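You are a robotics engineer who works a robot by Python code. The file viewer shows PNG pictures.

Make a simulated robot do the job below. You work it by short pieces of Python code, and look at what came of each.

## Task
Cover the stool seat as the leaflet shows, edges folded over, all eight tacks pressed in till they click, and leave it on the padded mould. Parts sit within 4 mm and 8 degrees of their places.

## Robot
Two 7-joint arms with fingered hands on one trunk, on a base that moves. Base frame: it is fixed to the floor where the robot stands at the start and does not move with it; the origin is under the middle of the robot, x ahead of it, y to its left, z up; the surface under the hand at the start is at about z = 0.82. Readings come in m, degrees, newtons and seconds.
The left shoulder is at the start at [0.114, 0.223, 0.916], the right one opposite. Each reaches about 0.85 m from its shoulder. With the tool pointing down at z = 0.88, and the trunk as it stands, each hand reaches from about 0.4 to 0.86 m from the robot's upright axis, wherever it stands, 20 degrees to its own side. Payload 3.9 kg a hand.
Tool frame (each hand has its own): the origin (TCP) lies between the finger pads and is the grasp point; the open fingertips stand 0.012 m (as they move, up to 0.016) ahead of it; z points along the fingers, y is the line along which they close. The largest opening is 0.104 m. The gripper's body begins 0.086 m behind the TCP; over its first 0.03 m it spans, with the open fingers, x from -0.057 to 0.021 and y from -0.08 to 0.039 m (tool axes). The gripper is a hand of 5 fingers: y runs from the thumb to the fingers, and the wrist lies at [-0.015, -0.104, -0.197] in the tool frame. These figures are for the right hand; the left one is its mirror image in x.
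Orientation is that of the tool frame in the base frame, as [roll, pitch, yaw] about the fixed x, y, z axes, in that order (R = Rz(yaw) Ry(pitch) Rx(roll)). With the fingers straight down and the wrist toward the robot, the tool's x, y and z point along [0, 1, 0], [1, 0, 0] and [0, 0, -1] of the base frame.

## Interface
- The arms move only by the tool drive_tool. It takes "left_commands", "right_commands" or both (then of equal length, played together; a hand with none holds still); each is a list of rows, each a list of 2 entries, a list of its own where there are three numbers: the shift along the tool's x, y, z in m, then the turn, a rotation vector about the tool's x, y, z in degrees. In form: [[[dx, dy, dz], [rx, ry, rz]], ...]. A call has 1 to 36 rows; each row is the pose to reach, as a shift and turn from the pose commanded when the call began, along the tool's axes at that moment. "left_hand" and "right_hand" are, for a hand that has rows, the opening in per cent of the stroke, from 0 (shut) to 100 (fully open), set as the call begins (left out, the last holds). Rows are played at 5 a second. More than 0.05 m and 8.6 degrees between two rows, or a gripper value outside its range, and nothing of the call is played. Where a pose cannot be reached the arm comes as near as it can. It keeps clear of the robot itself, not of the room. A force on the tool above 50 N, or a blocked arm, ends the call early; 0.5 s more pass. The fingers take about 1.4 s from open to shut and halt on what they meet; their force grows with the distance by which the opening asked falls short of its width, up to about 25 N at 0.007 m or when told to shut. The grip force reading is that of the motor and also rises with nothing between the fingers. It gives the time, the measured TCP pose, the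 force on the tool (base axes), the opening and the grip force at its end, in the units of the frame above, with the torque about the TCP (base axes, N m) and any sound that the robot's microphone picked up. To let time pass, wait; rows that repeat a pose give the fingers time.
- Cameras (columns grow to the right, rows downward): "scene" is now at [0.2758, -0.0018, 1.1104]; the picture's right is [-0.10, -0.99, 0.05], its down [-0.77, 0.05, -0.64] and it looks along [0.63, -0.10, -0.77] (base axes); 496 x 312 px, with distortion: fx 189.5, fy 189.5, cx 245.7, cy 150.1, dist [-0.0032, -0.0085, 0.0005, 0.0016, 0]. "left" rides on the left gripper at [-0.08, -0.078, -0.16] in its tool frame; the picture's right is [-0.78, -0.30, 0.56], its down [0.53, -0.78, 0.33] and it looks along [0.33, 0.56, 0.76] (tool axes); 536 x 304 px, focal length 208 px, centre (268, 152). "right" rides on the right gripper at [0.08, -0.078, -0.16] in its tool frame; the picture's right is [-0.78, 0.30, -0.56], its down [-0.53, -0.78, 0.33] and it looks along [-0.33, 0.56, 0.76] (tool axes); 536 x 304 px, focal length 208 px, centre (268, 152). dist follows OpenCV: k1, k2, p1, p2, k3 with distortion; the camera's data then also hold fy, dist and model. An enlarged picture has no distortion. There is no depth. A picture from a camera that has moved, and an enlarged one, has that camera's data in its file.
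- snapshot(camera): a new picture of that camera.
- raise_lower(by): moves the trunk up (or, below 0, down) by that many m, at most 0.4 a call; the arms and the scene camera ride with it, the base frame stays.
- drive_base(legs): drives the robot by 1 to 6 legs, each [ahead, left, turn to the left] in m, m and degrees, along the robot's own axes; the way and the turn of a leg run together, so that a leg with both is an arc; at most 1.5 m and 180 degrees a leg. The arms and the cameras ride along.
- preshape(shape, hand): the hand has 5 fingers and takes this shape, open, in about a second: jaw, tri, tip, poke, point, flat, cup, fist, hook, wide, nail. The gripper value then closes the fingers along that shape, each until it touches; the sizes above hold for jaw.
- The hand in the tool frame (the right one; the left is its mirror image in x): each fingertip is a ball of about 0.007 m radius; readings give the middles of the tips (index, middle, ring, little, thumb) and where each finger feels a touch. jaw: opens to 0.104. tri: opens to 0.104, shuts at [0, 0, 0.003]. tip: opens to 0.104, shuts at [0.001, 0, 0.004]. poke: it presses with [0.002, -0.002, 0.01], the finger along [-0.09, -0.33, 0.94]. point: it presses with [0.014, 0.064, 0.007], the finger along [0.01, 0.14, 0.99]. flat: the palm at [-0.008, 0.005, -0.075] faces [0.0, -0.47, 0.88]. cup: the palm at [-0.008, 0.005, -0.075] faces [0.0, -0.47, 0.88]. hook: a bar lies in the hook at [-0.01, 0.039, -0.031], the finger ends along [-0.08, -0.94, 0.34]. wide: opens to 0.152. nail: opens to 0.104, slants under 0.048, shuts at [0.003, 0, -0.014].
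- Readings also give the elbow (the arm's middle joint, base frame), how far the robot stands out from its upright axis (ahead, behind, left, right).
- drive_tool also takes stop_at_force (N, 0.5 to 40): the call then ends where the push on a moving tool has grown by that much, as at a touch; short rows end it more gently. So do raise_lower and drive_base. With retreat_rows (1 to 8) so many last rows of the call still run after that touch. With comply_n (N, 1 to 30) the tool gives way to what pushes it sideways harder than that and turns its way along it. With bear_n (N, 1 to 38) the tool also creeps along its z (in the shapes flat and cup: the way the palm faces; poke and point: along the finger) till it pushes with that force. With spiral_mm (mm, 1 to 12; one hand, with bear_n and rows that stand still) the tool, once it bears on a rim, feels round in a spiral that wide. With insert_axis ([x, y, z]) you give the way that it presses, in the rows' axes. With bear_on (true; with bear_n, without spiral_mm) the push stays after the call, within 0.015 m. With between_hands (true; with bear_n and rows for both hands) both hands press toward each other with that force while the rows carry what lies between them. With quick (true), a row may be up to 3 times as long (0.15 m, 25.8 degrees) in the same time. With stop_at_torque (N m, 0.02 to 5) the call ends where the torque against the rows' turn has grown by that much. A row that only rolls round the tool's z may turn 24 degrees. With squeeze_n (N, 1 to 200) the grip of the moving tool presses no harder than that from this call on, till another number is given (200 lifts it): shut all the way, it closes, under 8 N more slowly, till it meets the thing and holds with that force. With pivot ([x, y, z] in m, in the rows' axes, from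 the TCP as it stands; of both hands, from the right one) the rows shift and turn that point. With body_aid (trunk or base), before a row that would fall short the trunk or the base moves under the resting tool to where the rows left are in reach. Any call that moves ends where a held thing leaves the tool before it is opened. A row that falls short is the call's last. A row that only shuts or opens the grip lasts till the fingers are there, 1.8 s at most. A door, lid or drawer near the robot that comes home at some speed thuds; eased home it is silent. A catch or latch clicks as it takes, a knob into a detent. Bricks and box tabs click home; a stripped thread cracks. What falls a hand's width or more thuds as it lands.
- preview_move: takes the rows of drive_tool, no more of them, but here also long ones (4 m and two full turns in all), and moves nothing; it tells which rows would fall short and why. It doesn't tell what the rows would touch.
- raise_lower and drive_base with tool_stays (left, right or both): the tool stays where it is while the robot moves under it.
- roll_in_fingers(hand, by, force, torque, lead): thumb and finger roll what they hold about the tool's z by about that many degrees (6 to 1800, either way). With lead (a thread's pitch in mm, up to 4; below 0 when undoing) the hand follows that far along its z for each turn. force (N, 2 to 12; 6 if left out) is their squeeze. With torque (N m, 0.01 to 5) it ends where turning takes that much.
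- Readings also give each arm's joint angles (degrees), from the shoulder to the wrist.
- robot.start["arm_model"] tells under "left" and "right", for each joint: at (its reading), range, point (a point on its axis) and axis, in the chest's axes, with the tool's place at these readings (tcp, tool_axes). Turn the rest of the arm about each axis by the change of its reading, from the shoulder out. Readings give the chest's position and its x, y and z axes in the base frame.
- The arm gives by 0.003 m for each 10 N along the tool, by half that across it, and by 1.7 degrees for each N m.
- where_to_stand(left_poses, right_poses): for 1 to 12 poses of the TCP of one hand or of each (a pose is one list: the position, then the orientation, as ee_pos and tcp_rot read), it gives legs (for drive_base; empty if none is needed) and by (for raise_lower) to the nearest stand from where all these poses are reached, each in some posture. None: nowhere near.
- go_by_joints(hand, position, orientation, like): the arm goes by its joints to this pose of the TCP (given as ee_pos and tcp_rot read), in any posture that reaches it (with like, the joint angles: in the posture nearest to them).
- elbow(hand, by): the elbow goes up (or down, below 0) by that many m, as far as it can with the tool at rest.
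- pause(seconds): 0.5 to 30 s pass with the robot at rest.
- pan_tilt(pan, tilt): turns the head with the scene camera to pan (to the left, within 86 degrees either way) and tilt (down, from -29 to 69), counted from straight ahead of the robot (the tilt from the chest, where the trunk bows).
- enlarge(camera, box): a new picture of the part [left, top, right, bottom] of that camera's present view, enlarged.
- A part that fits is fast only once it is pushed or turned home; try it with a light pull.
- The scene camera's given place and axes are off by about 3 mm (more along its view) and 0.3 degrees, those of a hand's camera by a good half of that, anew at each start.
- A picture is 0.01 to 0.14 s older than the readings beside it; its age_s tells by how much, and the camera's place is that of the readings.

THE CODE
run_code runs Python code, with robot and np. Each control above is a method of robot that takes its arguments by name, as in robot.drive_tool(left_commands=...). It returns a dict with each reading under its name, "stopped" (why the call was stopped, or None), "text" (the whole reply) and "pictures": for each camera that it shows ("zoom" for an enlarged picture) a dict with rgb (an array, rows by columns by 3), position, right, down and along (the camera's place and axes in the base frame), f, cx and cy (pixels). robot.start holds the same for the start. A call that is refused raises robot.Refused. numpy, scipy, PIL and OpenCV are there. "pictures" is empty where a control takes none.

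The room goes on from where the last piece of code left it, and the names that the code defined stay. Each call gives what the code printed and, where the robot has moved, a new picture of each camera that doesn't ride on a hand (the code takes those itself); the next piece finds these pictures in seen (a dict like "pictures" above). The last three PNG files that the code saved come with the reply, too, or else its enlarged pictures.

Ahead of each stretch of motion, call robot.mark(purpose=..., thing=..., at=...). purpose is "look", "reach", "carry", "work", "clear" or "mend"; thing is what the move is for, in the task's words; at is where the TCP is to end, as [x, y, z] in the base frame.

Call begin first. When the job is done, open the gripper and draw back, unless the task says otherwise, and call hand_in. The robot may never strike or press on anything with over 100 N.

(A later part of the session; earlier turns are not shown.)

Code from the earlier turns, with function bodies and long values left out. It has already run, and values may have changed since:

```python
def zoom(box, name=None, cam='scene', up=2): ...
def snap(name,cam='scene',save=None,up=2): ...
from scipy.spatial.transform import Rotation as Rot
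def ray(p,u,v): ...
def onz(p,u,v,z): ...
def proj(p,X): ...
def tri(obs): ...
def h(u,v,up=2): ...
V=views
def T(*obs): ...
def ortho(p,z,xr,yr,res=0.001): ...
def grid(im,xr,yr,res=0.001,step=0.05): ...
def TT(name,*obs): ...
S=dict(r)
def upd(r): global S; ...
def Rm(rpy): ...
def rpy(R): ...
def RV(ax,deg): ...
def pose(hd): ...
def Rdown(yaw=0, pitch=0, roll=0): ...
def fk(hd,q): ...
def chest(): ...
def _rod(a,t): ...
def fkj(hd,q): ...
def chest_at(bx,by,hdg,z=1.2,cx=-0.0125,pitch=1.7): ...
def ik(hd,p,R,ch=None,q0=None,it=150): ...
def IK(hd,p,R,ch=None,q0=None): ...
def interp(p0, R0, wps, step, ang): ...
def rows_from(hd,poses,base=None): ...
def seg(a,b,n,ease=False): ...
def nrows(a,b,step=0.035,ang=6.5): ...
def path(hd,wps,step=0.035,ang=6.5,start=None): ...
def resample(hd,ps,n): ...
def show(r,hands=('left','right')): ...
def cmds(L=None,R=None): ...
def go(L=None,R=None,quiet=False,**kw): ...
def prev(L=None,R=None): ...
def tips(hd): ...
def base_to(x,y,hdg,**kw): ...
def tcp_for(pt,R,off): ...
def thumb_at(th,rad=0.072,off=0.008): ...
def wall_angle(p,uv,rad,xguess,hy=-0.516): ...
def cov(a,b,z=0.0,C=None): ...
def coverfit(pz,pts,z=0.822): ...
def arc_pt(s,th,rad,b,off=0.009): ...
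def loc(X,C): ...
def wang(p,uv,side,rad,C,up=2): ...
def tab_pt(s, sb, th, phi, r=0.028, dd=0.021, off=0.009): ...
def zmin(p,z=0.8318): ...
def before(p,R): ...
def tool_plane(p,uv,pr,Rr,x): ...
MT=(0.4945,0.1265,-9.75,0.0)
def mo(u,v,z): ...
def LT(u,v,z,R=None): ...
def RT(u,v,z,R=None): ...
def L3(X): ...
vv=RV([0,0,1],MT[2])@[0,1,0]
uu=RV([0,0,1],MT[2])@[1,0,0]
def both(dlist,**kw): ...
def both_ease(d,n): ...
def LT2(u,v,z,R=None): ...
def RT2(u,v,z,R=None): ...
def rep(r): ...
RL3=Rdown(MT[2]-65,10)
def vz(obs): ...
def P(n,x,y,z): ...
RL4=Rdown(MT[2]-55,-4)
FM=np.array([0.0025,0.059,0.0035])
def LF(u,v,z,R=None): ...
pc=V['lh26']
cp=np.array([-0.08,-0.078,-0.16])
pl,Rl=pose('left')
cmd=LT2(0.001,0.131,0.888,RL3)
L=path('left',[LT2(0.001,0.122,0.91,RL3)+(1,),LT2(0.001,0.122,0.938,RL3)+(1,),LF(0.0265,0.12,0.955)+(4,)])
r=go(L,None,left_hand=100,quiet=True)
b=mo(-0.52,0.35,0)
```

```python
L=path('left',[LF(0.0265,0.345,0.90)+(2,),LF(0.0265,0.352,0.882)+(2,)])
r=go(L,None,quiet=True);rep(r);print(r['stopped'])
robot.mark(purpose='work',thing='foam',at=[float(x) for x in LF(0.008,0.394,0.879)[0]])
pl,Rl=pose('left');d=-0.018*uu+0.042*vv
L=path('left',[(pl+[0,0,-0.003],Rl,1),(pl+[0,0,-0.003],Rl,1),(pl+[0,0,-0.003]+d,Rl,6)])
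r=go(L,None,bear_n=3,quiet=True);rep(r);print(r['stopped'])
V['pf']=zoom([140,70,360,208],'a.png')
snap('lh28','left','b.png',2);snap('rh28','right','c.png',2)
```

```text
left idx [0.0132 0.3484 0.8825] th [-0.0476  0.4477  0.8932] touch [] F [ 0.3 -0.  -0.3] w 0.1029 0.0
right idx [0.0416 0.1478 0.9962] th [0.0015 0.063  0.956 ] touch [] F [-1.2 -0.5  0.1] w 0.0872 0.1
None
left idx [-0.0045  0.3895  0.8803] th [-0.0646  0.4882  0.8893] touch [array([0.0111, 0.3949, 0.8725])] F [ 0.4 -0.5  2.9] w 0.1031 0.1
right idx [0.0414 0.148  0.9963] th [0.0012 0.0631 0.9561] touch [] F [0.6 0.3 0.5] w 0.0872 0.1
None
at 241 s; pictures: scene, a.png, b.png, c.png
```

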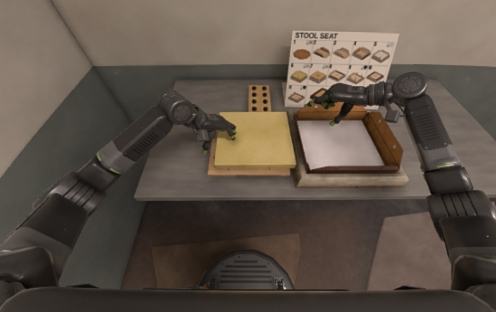

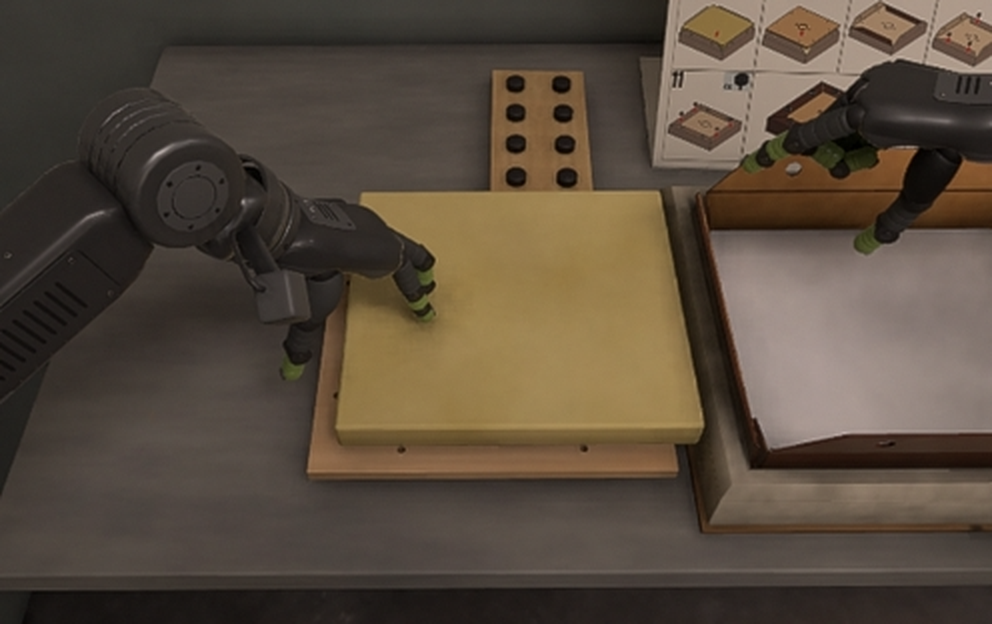

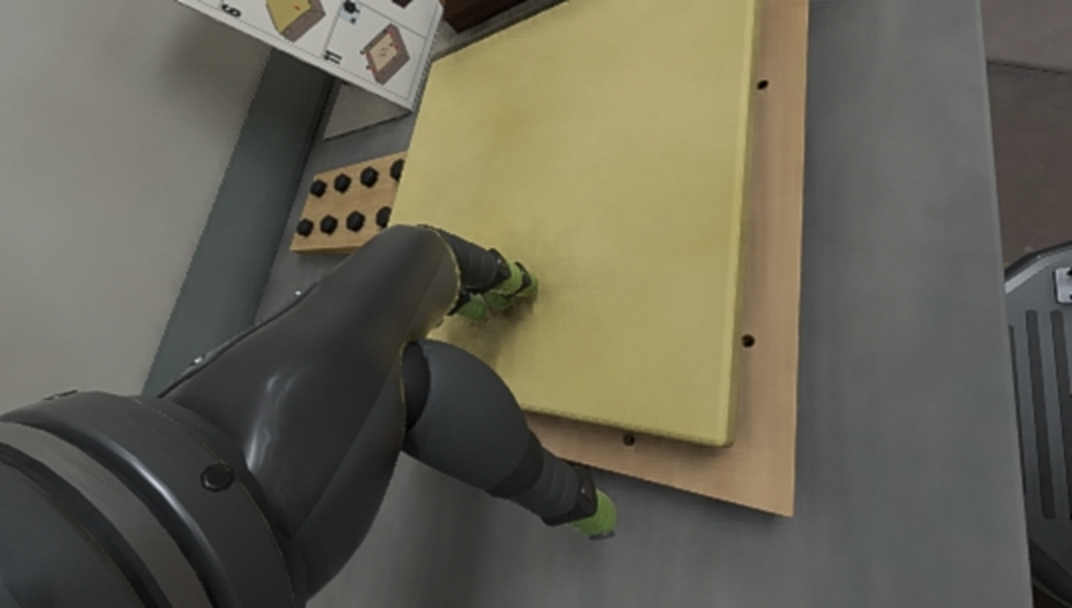

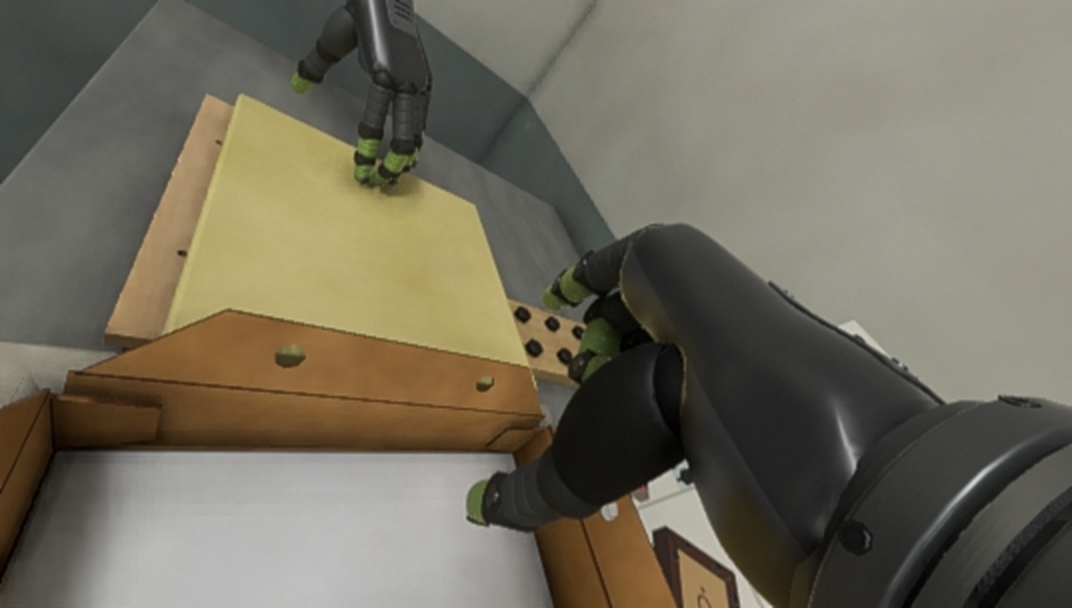

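```python
a=T(('rh27',230,310,2),('lh27',775,53,2));print('flap top near',np.round(L3(a[0]),4),a[1])
print('foam lh',[P('lh27',*q,0.872) for q in ((808,129),(483,186),(415,500))],'lh28',[P('lh28',*q,0.872) for q in ((727,443),(432,64))])
print('foam rh',[P('rh27',*q,0.872) for q in ((241,95),(476,204))])
print('foam sc',[P('pf',*q,0.872) for q in ((337,428),(703,427),(661,192),(361,192))])
print('board sc',[P('pf',*q,0.847) for q in ((307,472),(678,471),(339,227))],'lh',P('lh28',794,514,0.847),P('lh27',855,172,0.847))
V['z1']=zoom([270,100,350,200],'a.png')
V['z2']=zoom([200,0,420,130],'b.png','left')
```

```text
flap top near [-0.0888  0.1647  0.9208] [0.0003, 0.0003]
foam lh [array([-0.1028,  0.179 ,  0.872 ]), array([0.1508, 0.1763, 0.872 ]), array([0.1471, 0.4501, 0.872 ])] lh28 [array([-0.1052,  0.4512,  0.872 ]), array([0.1513, 0.1785, 0.872 ])]
foam rh [array([-0.1071,  0.4576,  0.872 ]), array([0.1528, 0.4663, 0.872 ])]
foam sc [array([-0.1018,  0.4526,  0.872 ]), array([-0.1029,  0.1793,  0.872 ]), array([0.1547, 0.1758, 0.872 ]), array([0.1568, 0.4543, 0.872 ])]
board sc [array([-0.1249,  0.4764,  0.847 ]), array([-0.1261,  0.1967,  0.847 ]), array([0.1366, 0.4761, 0.847 ])] lh [-0.1265  0.4732  0.847 ] [-0.1264  0.1967  0.847 ]
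at 241 s; pictures: a.png, b.png
```

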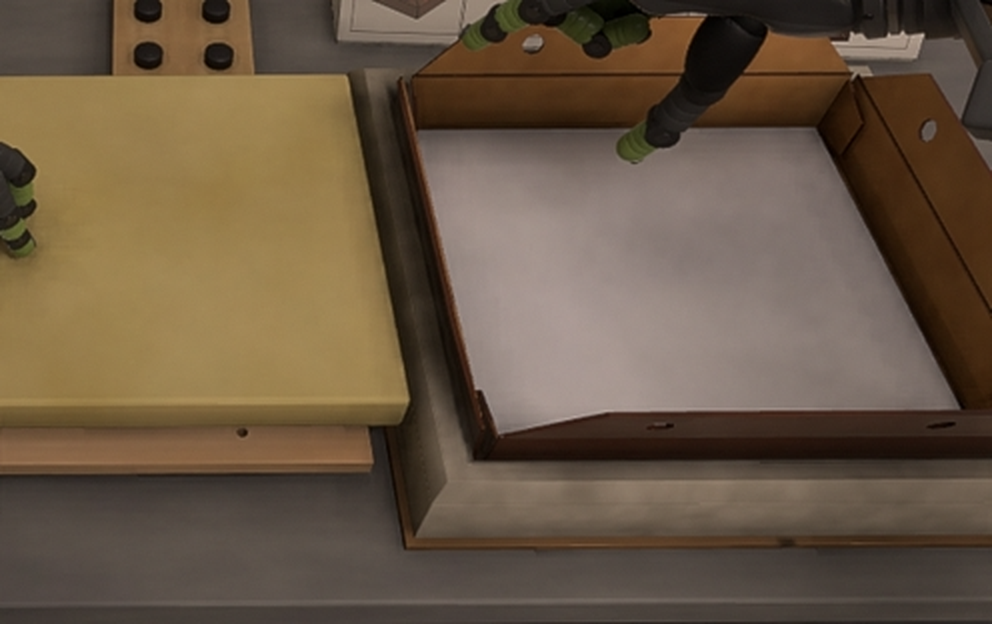

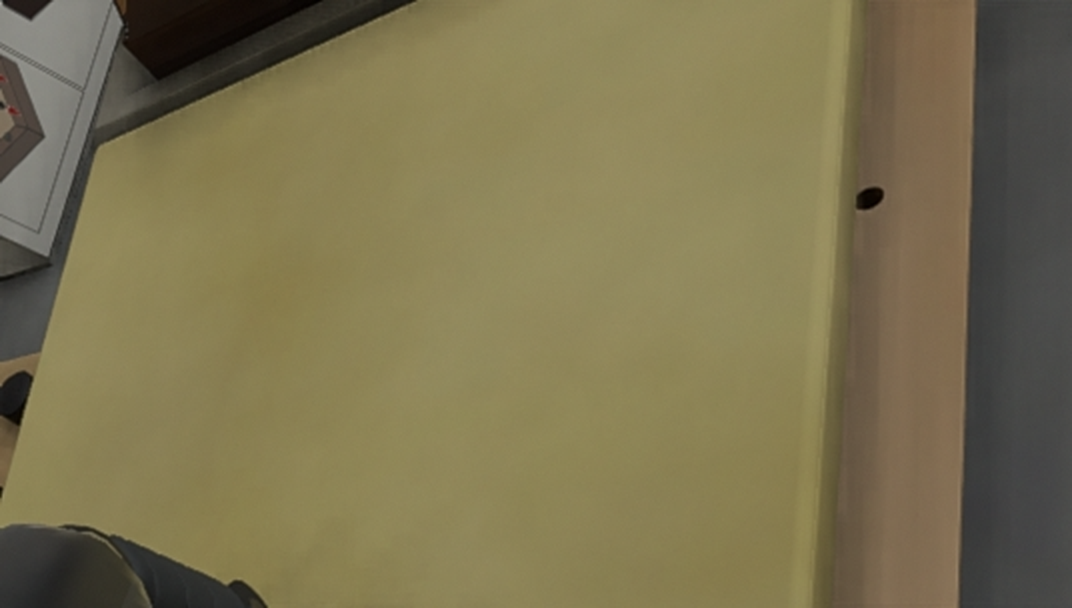

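```python
T100=np.array([0,-0.060,0.002])
RL5=Rdown(MT[2]-65,20);RR5=Rdown(MT[2]+65,20);RR6=Rdown(MT[2]+65,8)
def LT5(u,v,z,R=None): R=RL5 if R is None else R; return (tcp_for(mo(u,v,z),R,T100),R)
def RT5(u,v,z,R=None): R=RR5 if R is None else R; return (tcp_for(mo(u,v,z),R,T100),R)
robot.mark(purpose='reach',thing='foam',at=[float(x) for x in RT5(0.024,0.196,0.863)[0]])
L=path('left',[LT5(-0.02,0.497,0.898,Rdown(MT[2]-60,10))+(3,),LT5(0.024,0.497,0.885)+(3,),LT5(0.024,0.495,0.864)+(3,)])
R=path('right',[RT5(0.018,0.15,0.95,Rdown(MT[2]+65,13))+(3,),RT5(0.024,0.181,0.935,RR6)+(1,),RT5(0.024,0.179,0.898,RR6)+(2,),RT5(0.024,0.170,0.884,RR6)+(1,),RT5(0.024,0.1695,0.8745,RR6)+(2,)])
prev(L,R)
r=go(L,R,right_hand=100,quiet=True);rep(r);print(r['stopped'])
V['z1']=zoom([240,90,340,190],'a.png')
snap('rh29','right','c.png',2)
```

```text
every row is in reach
left fingertips at the last pose, as now bent (base frame): [[0.625, 0.504, 0.9], [0.643, 0.506, 0.901], [0.659, 0.511, 0.905], [0.671, 0.523, 0.922], [0.602, 0.611, 0.863]]
right fingertips at the last pose, as now bent (base frame): [[0.608, 0.379, 0.889], [0.58, 0.324, 0.932], [0.591, 0.311, 0.939], [0.598, 0.303, 0.946], [0.549, 0.295, 0.877]]
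left idx [0.0655 0.3936 0.8994] th [0.0241 0.4964 0.8619] touch [] F [ 0.5 -0.   0.2] w 0.1029 0.1
right idx [0.0736 0.2767 0.8923] th [0.025  0.1709 0.8773] touch [array([0.024 , 0.1674, 0.8705])] F [-0.1 -0.2  2. ] w 0.0916 0.0
None
at 244 s; pictures: scene, a.png, c.png
```

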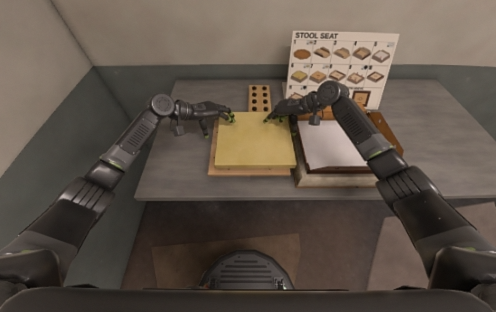

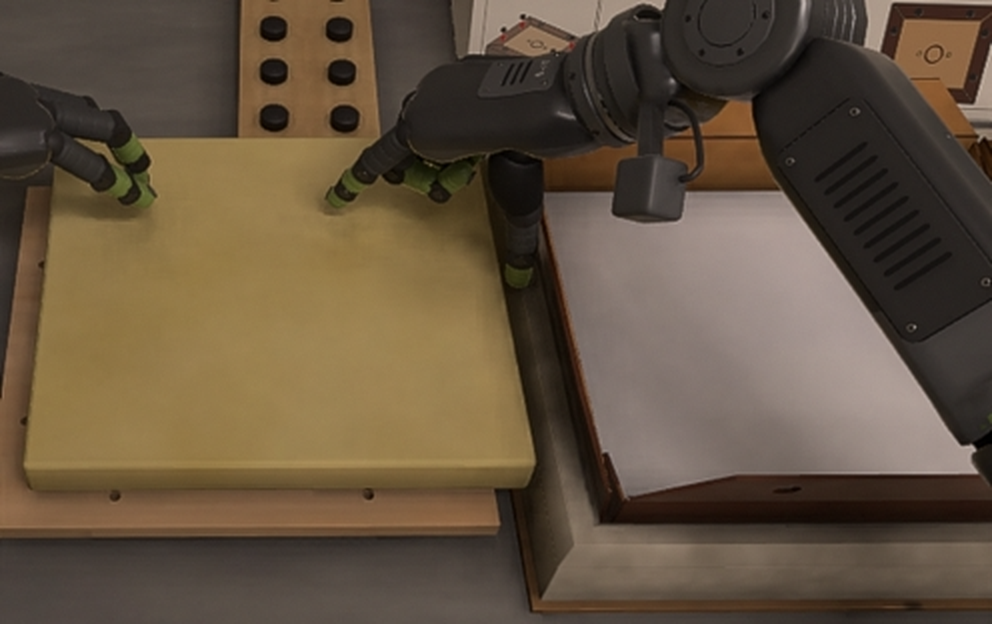

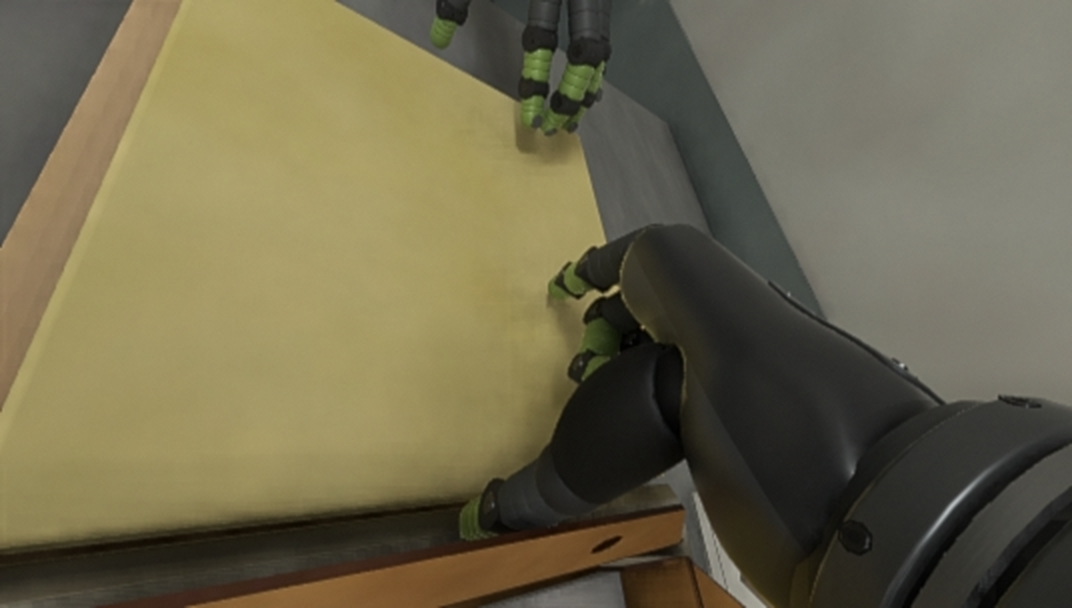

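```python
def rpy_of(R): return Rot.from_matrix(R).as_euler('xyz',degrees=True).tolist()
def setcmd(hd,p): S[hd+'_ee_pos']=list(p[0]);S[hd+'_tcp_rot']=rpy_of(p[1])
setcmd('right',RT5(0.024,0.1695,0.8745,RR6));setcmd('left',LT5(0.024,0.495,0.864))
robot.mark(purpose='work',thing='foam',at=[float(x) for x in RT5(0.024,0.197,0.863)[0]])
L=path('left',[LT5(0.024,0.495,0.864)+(4,),LT5(0.024,0.491,0.8645)+(3,)])
R=path('right',[RT5(0.024,0.178,0.874,Rdown(MT[2]+65,10))+(2,),RT5(0.024,0.190,0.870,Rdown(MT[2]+65,15))+(2,),RT5(0.024,0.197,0.863)+(3,)])
r=go(L,R,quiet=True);rep(r);print(r['stopped'])
V['pf']=zoom([140,70,360,208],'a.png')
snap('lh30','left','b.png',2);snap('rh30','right','c.png',2)
```

```text
left idx [0.0657 0.3896 0.9006] th [0.0245 0.4925 0.8629] touch [] F [-0.3 -0.2  0.7] w 0.1029 0.1
right idx [0.0674 0.2966 0.9032] th [0.0228 0.1984 0.8636] touch [] F [ 0.1 -0.9  0.8] w 0.0902 0.1
None
at 247 s; pictures: scene, a.png, b.png, c.png
```

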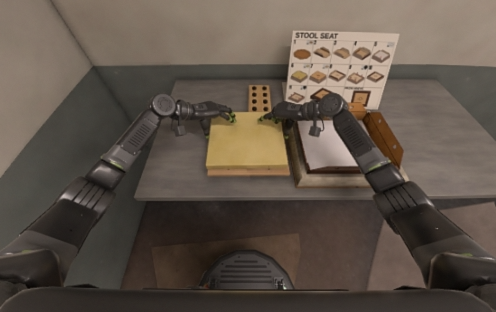

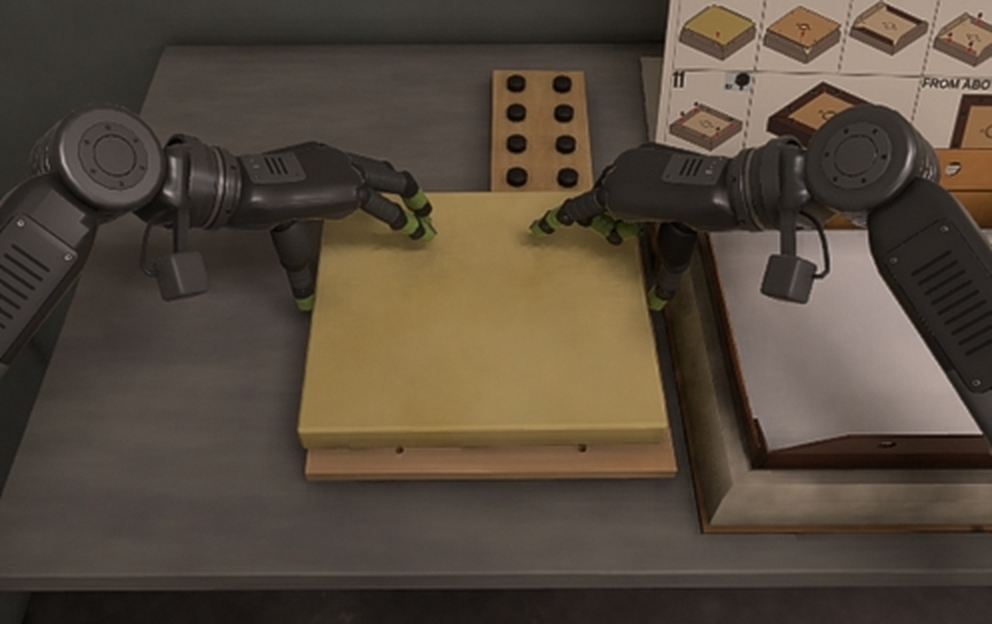

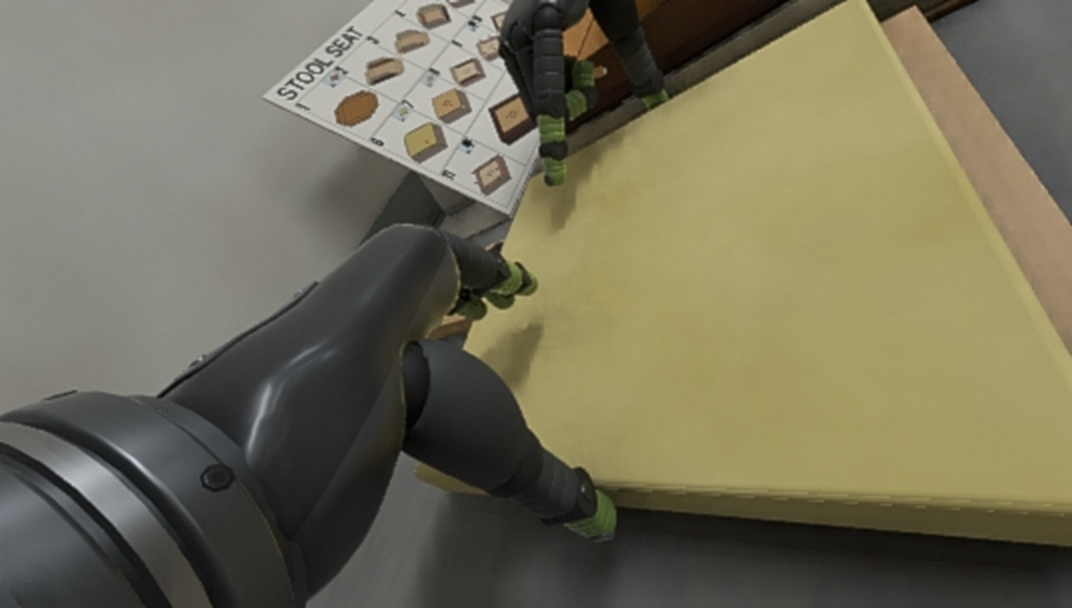

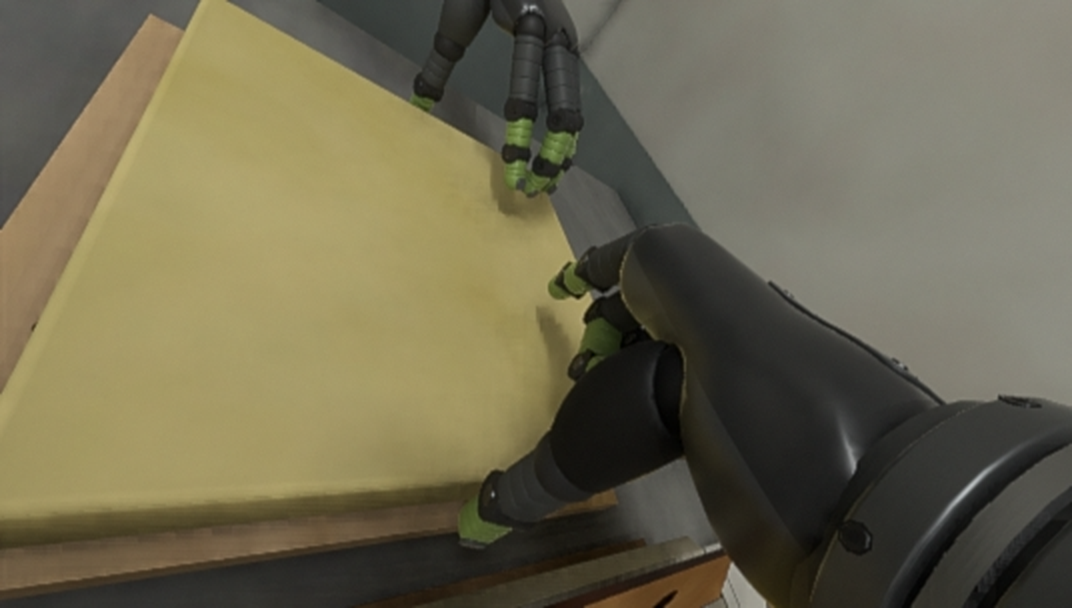

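```python
robot.mark(purpose='carry',thing='foam',at=[float(x) for x in RT5(0.002,-0.148,0.895)[0]])
Z=[[[0,0,0],[0,0,0]]]*6
r=upd(robot.drive_tool(left_commands=Z,right_commands=Z,between_hands=True,bear_n=10));rep(r);print(r['stopped'],S['left_fingertips'][4],S['right_fingertips'][4])
ok=abs(r['left_force'][1])>6 and abs(r['right_force'][1])>6
if ok:
    L,R=both([((0,0,0.003),1),((0,0,0.018),3),((0,0,0.021),1)])
    r=go(L,R,between_hands=True,bear_n=10,quiet=True);rep(r);print(r['stopped'],S['left_fingertips'][4],S['right_fingertips'][4])
V['pf']=zoom([140,70,360,208],'a.png')
snap('lh31','left','b.png',2);snap('rh31','right','c.png',2)
```

```text
left idx [0.0652 0.3803 0.9004] th [0.0245 0.4894 0.8646] touch [array([0.0231, 0.4832, 0.8724])] F [ 0.2 10.3  0.8] w 0.1029 0.0
right idx [0.0678 0.3056 0.9023] th [0.0222 0.1995 0.8629] touch [array([0.0217, 0.2055, 0.8709])] F [ -1.4 -10.2   0.1] w 0.0979 0.1
None [0.0024, -0.0646, 0.0001] [-0.0022, -0.0639, 0.0002]
left idx [0.0647 0.3846 0.9208] th [0.0242 0.4889 0.8862] touch [array([0.0229, 0.4831, 0.8934])] F [ 0.2 13.1 -0.4] w 0.1011 0.0
right idx [0.0691 0.3033 0.9247] th [0.0233 0.2004 0.8857] touch [array([0.0223, 0.2059, 0.8933])] F [  0.  -13.6  -0.6] w 0.096 0.1
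None [0.0004, -0.06, 0.0008] [-0.0004, -0.0611, 0.001]
at 251 s; pictures: scene, a.png, b.png, c.png
```

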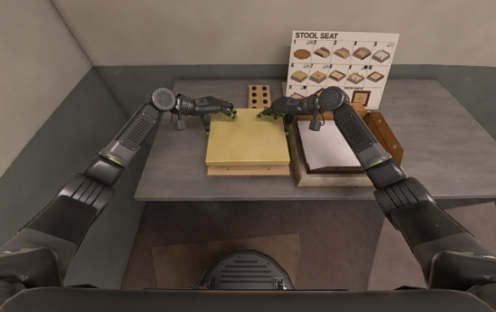

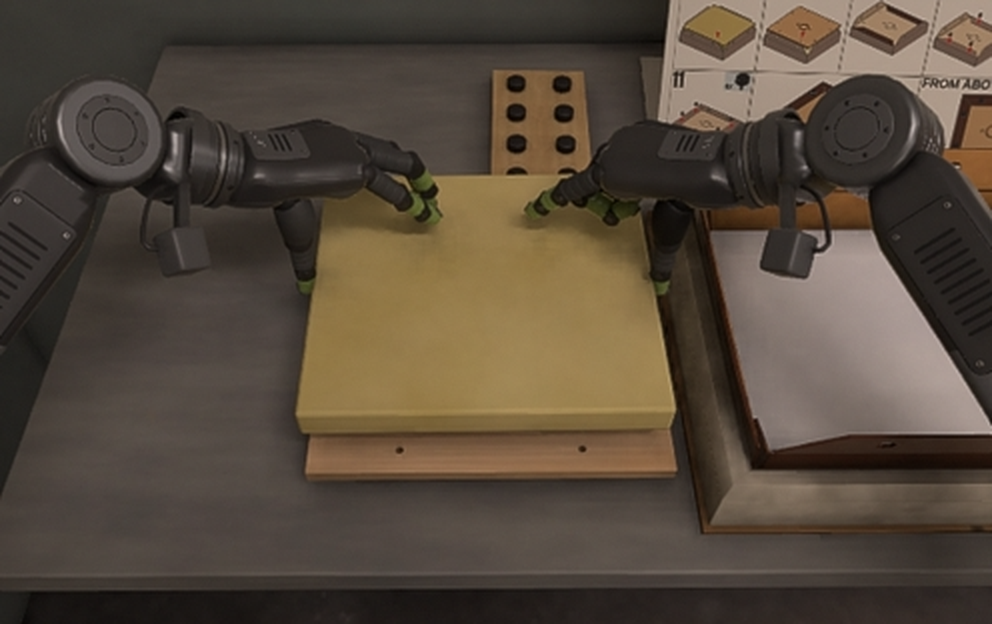

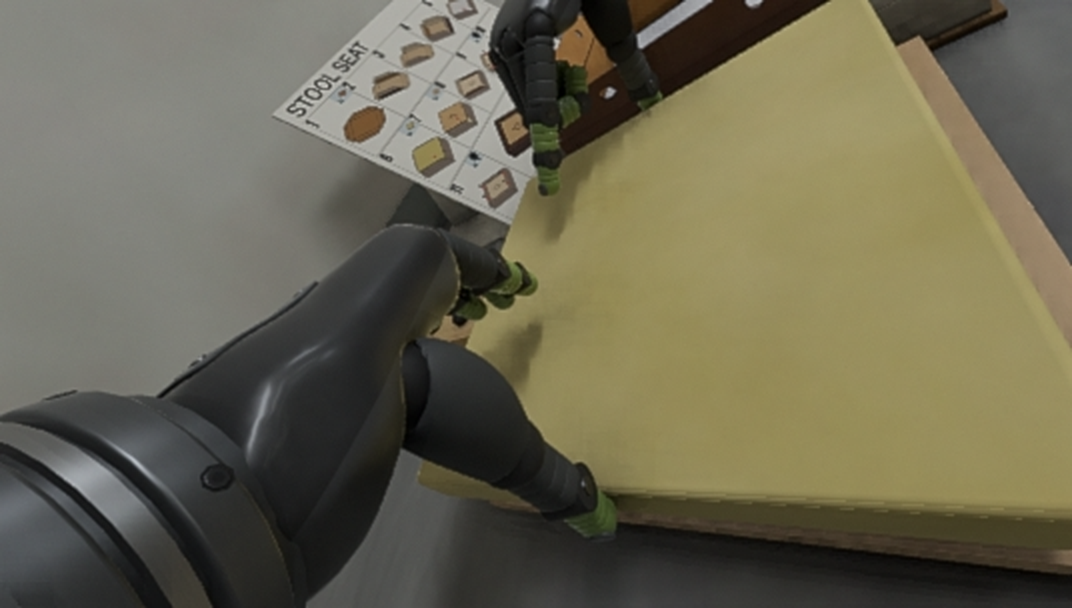

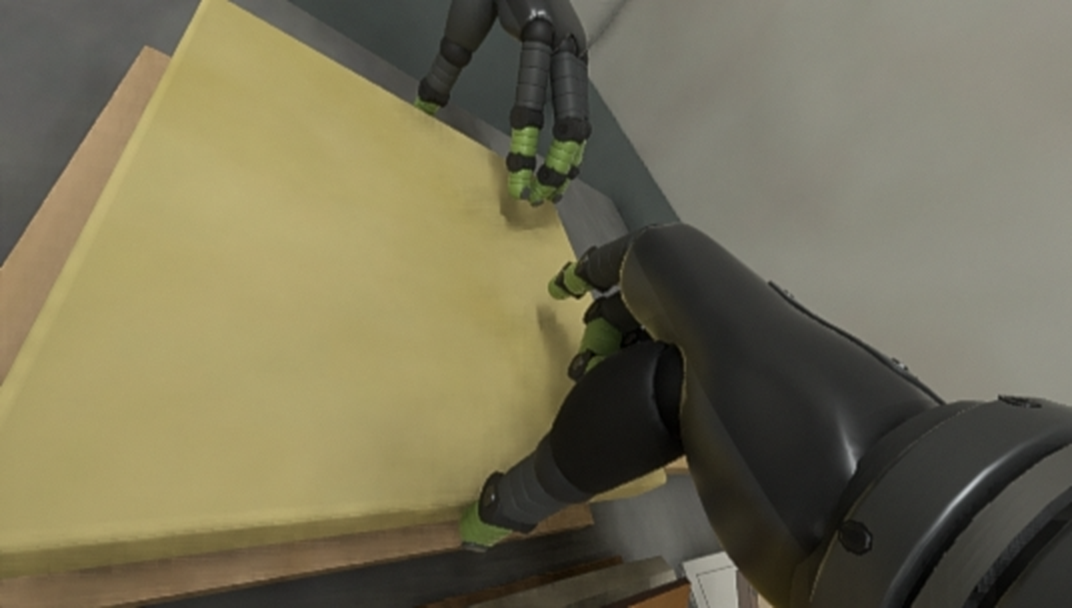

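```python
r=upd(robot.raise_lower(by=0.06));rep(r);print(r['stopped'],S['left_fingertips'][4],S['right_fingertips'][4],S['trunk travel left (down, up)'])
V['pf']=zoom([140,50,360,188],'a.png')
snap('lh32','left','b.png',2);snap('rh32','right','c.png',2)
```

```text
left idx [0.0661 0.3836 0.9804] th [0.0244 0.4871 0.9451] touch [array([0.0247, 0.4817, 0.9528])] F [ 0.7 14.2  0.3] w 0.1001 0.2
right idx [0.0676 0.301  0.9824] th [0.0216 0.1988 0.9452] touch [array([0.0207, 0.2037, 0.9468])] F [ -0.7 -14.5  -1.4] w 0.0924 0.0
None [-0.001, -0.06, 0.0017] [0.0001, -0.06, 0.0001] [-0.378, 0.013]
at 256 s; pictures: scene, a.png, b.png, c.png
```

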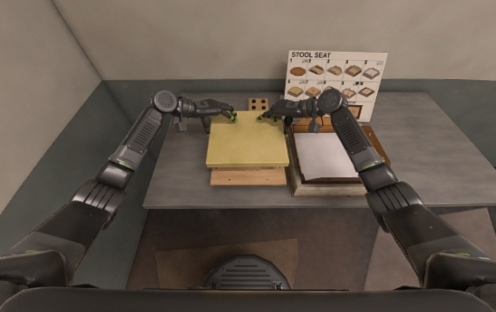

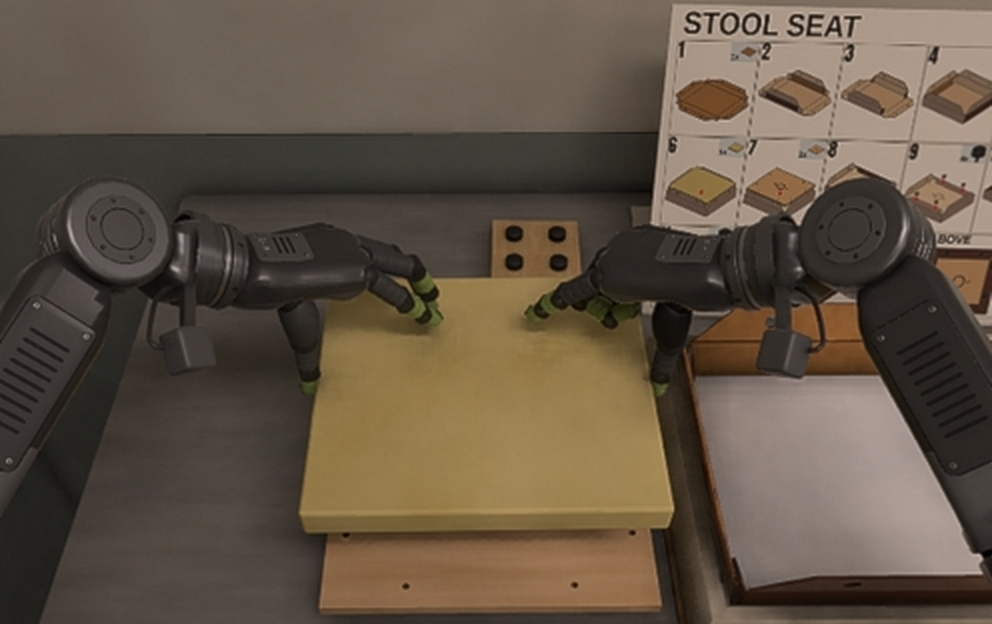

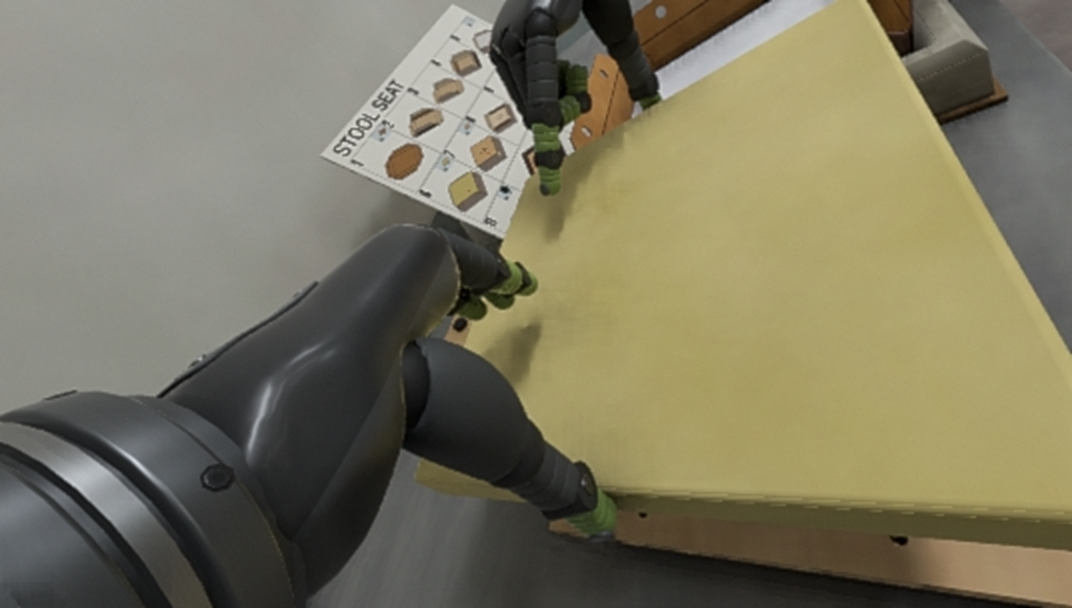

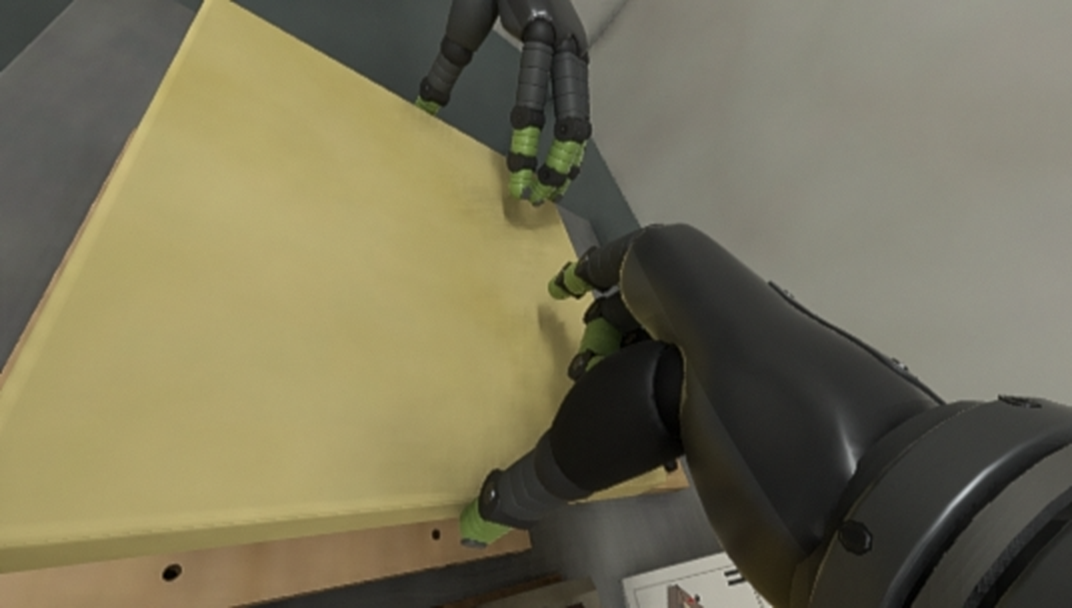

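```python
print([P('pf',*q,0.953) for q in ((300,512),(672,509),(445,279),(560,277))])
print([P('lh32',*q,0.953) for q in ((862,-2),(1060,330),(1000,510))],[P('rh32',*q,0.953) for q in ((206,-3),(5,385),(558,206))])
```

```text
[array([-0.1024,  0.4788,  0.953 ]), array([-0.1016,  0.2054,  0.953 ]), array([0.1543, 0.3769, 0.953 ]), array([0.1563, 0.271 , 0.953 ])]
[array([-0.1029,  0.2166,  0.953 ]), array([-0.1058,  0.434 ,  0.953 ]), array([-0.0841,  0.4767,  0.953 ])] [array([-0.1094,  0.4728,  0.953 ]), array([-0.1072,  0.2394,  0.953 ]), array([0.1514, 0.4496, 0.953 ])]
at 256 s; pictures: none, as the robot has not moved
```

```python
d=RV([0,0,1],-S['robot x, y, heading'][2])@(-0.0215*uu-0.3457*vv)
r=upd(robot.drive_base(legs=[[float(d[0]),float(d[1]),0.0]]));rep(r);print(r['stopped'],r['robot x, y, heading'])
V['pf']=zoom([140,70,360,208],'a.png')
snap('lh33','left','b.png',2);snap('rh33','right','c.png',2)
```

```text
left idx [0.0417 0.0372 0.9819] th [0.0018 0.1429 0.9481] touch [array([0.0014, 0.1376, 0.9471])] F [ 0.3  8.9 -0.3] w 0.0948 0.0
right idx [ 0.044  -0.0395  0.9838] th [-0.0035 -0.1426  0.9452] touch [array([-0.0033, -0.1385,  0.9478])] F [ -0.3 -10.3  -0.6] w 0.092 0.1
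None [-0.0395, 0.2242, -10.5]
at 271 s; pictures: scene, a.png, b.png, c.png
```

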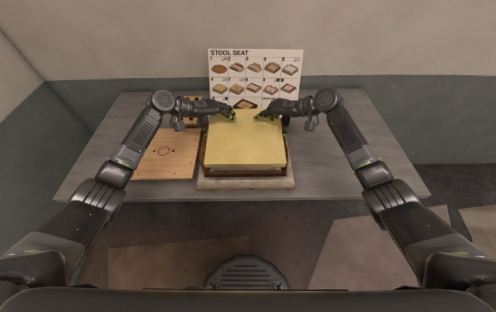

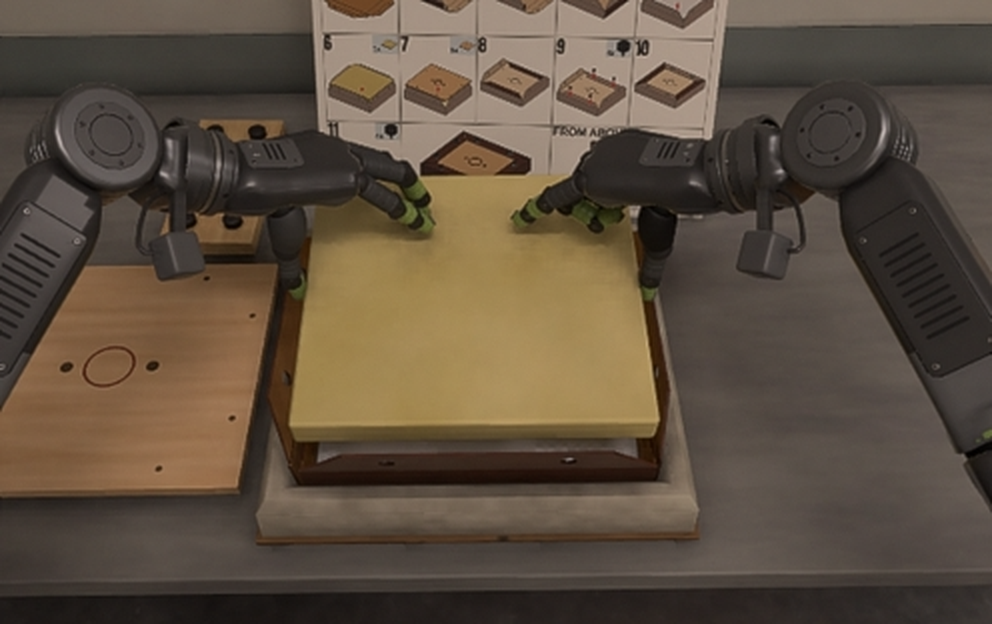

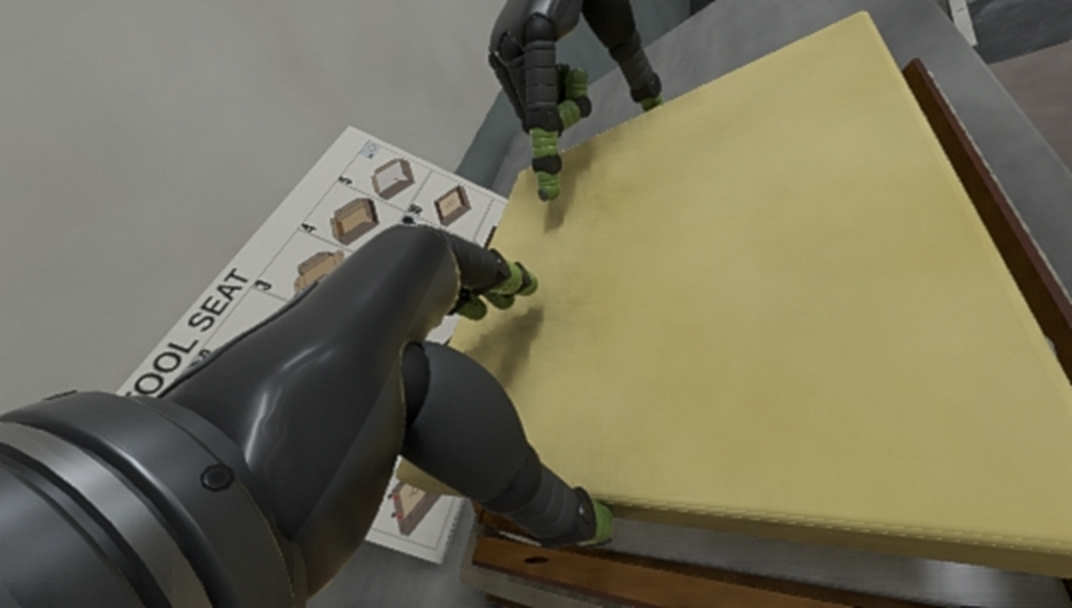

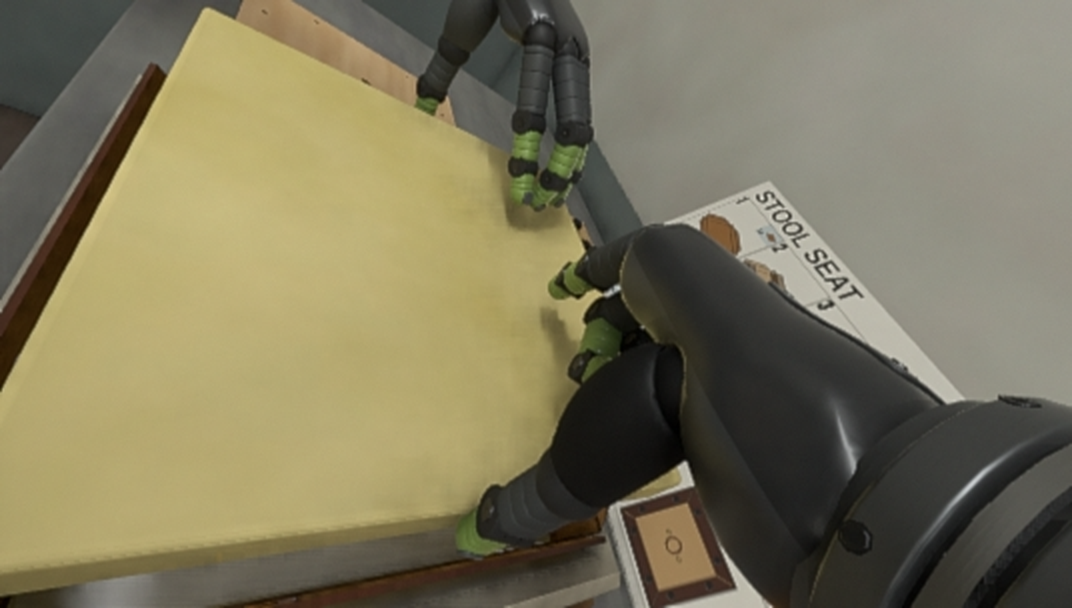

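```python
V['z1']=zoom([190,145,300,200],'a.png')
a=T(('pf',290,425,2),('rh33',207,8,2));print('NL',np.round(L3(a[0]),4),a[1])
a=T(('pf',658,421,2),('lh33',865,11,2));print('NR',np.round(L3(a[0]),4),a[1])
for z in (0.953,0.956):
    print('sc',[P('pf',*q,z) for q in ((290,425),(658,421),(430,176),(555,174))])
    print('lh',[P('lh33',*q,z) for q in ((865,11),(522,172),(1060,360))],'rh',[P('rh33',*q,z) for q in ((207,8),(3,390),(568,212))])
a=T(('lh33',916,59,2),('pf',615,451,2));print('near flap top R',np.round(L3(a[0]),4),a[1])
a=T(('rh33',153,64,2),('pf',331,456,2));print('near flap top L',np.round(L3(a[0]),4),a[1])
```

```text
NL [-0.132   0.1339  0.9483] [0.0018, 0.0018]
NR [-0.1292 -0.1373  0.9442] [0.0012, 0.0012]
sc [array([-0.1332,  0.1335,  0.953 ]), array([-0.1338, -0.1357,  0.953 ]), array([0.145 , 0.0381, 0.953 ]), array([ 0.1455, -0.0786,  0.953 ])]
lh [array([-0.1283, -0.1175,  0.953 ]), array([ 0.1401, -0.1669,  0.953 ]), array([-0.1297,  0.0944,  0.953 ])] rh [array([-0.1322,  0.1211,  0.953 ]), array([-0.1327, -0.1044,  0.953 ]), array([0.1418, 0.1082, 0.953 ])]
sc [array([-0.1352,  0.1327,  0.956 ]), array([-0.1358, -0.135 ,  0.956 ]), array([0.1413, 0.0379, 0.956 ]), array([ 0.1418, -0.0782,  0.956 ])]
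lh [array([-0.1278, -0.1113,  0.956 ]), array([ 0.1349, -0.1596,  0.956 ]), array([-0.1291,  0.096 ,  0.956 ])] rh [array([-0.1317,  0.1147,  0.956 ]), array([-0.1321, -0.1058,  0.956 ]), array([0.1364, 0.1021, 0.956 ])]
near flap top R [-0.1414 -0.1063  0.9217] [0.0019, 0.0019]
near flap top L [-0.1439  0.1054  0.9204] [0.0039, 0.0039]
at 273 s; pictures: a.png
```

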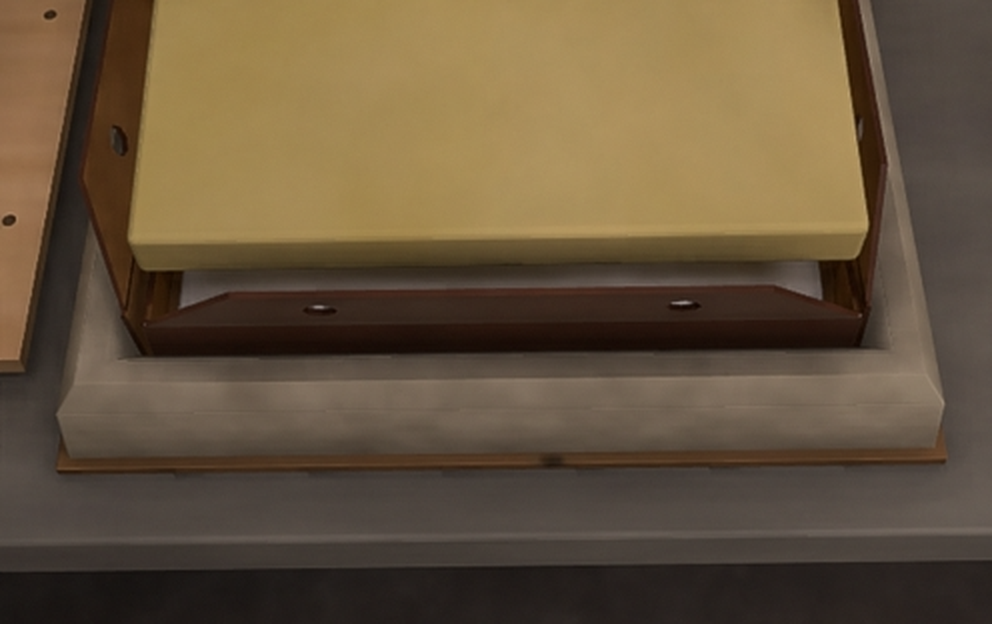

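```python
def both_rt(d,axis,ang,n,c=None,dl=(0,0,0),dr=(0,0,0)):
    pl,Rl=pose('left');pr,Rr=pose('right');L=[];R=[]
    W=lambda x: x[0]*uu+x[1]*vv+np.array([0,0,x[2]])
    if c is None: c=(tips('left')[4]+tips('right')[4])/2
    for i in range(1,n+1):
        t=i/n;t=0.5*t+0.5*(3*t*t-2*t**3);Q=RV(axis,ang*t)
        L.append((c+Q@(pl-c)+(W(d)+W(dl))*t,Q@Rl));R.append((c+Q@(pr-c)+(W(d)+W(dr))*t,Q@Rr))
    return L,R
L,R=both_rt((0.003,-0.002,-0.032),vv,4,8,dl=(0,0,-0.001),dr=(0,0,0.001))
r=go(L,R,between_hands=True,bear_n=10,quiet=True);rep(r);print(r['stopped'])
V['pf']=zoom([170,95,330,200],'a.png')
snap('lh34','left','b.png',2);snap('rh34','right','c.png',2)
```

```text
left idx [0.0443 0.0345 0.9465] th [0.0027 0.1403 0.9146] touch [array([0.0033, 0.1358, 0.9155])] F [ 0.1 10.7 -0.2] w 0.0948 0.1
right idx [ 0.0482 -0.0416  0.9505] th [ 0.0002 -0.1463  0.915 ] touch [array([ 0.0003, -0.1425,  0.9156])] F [-0.3 -9.  -0.1] w 0.0903 0.0
None
at 278 s; pictures: scene, a.png, b.png, c.png
```

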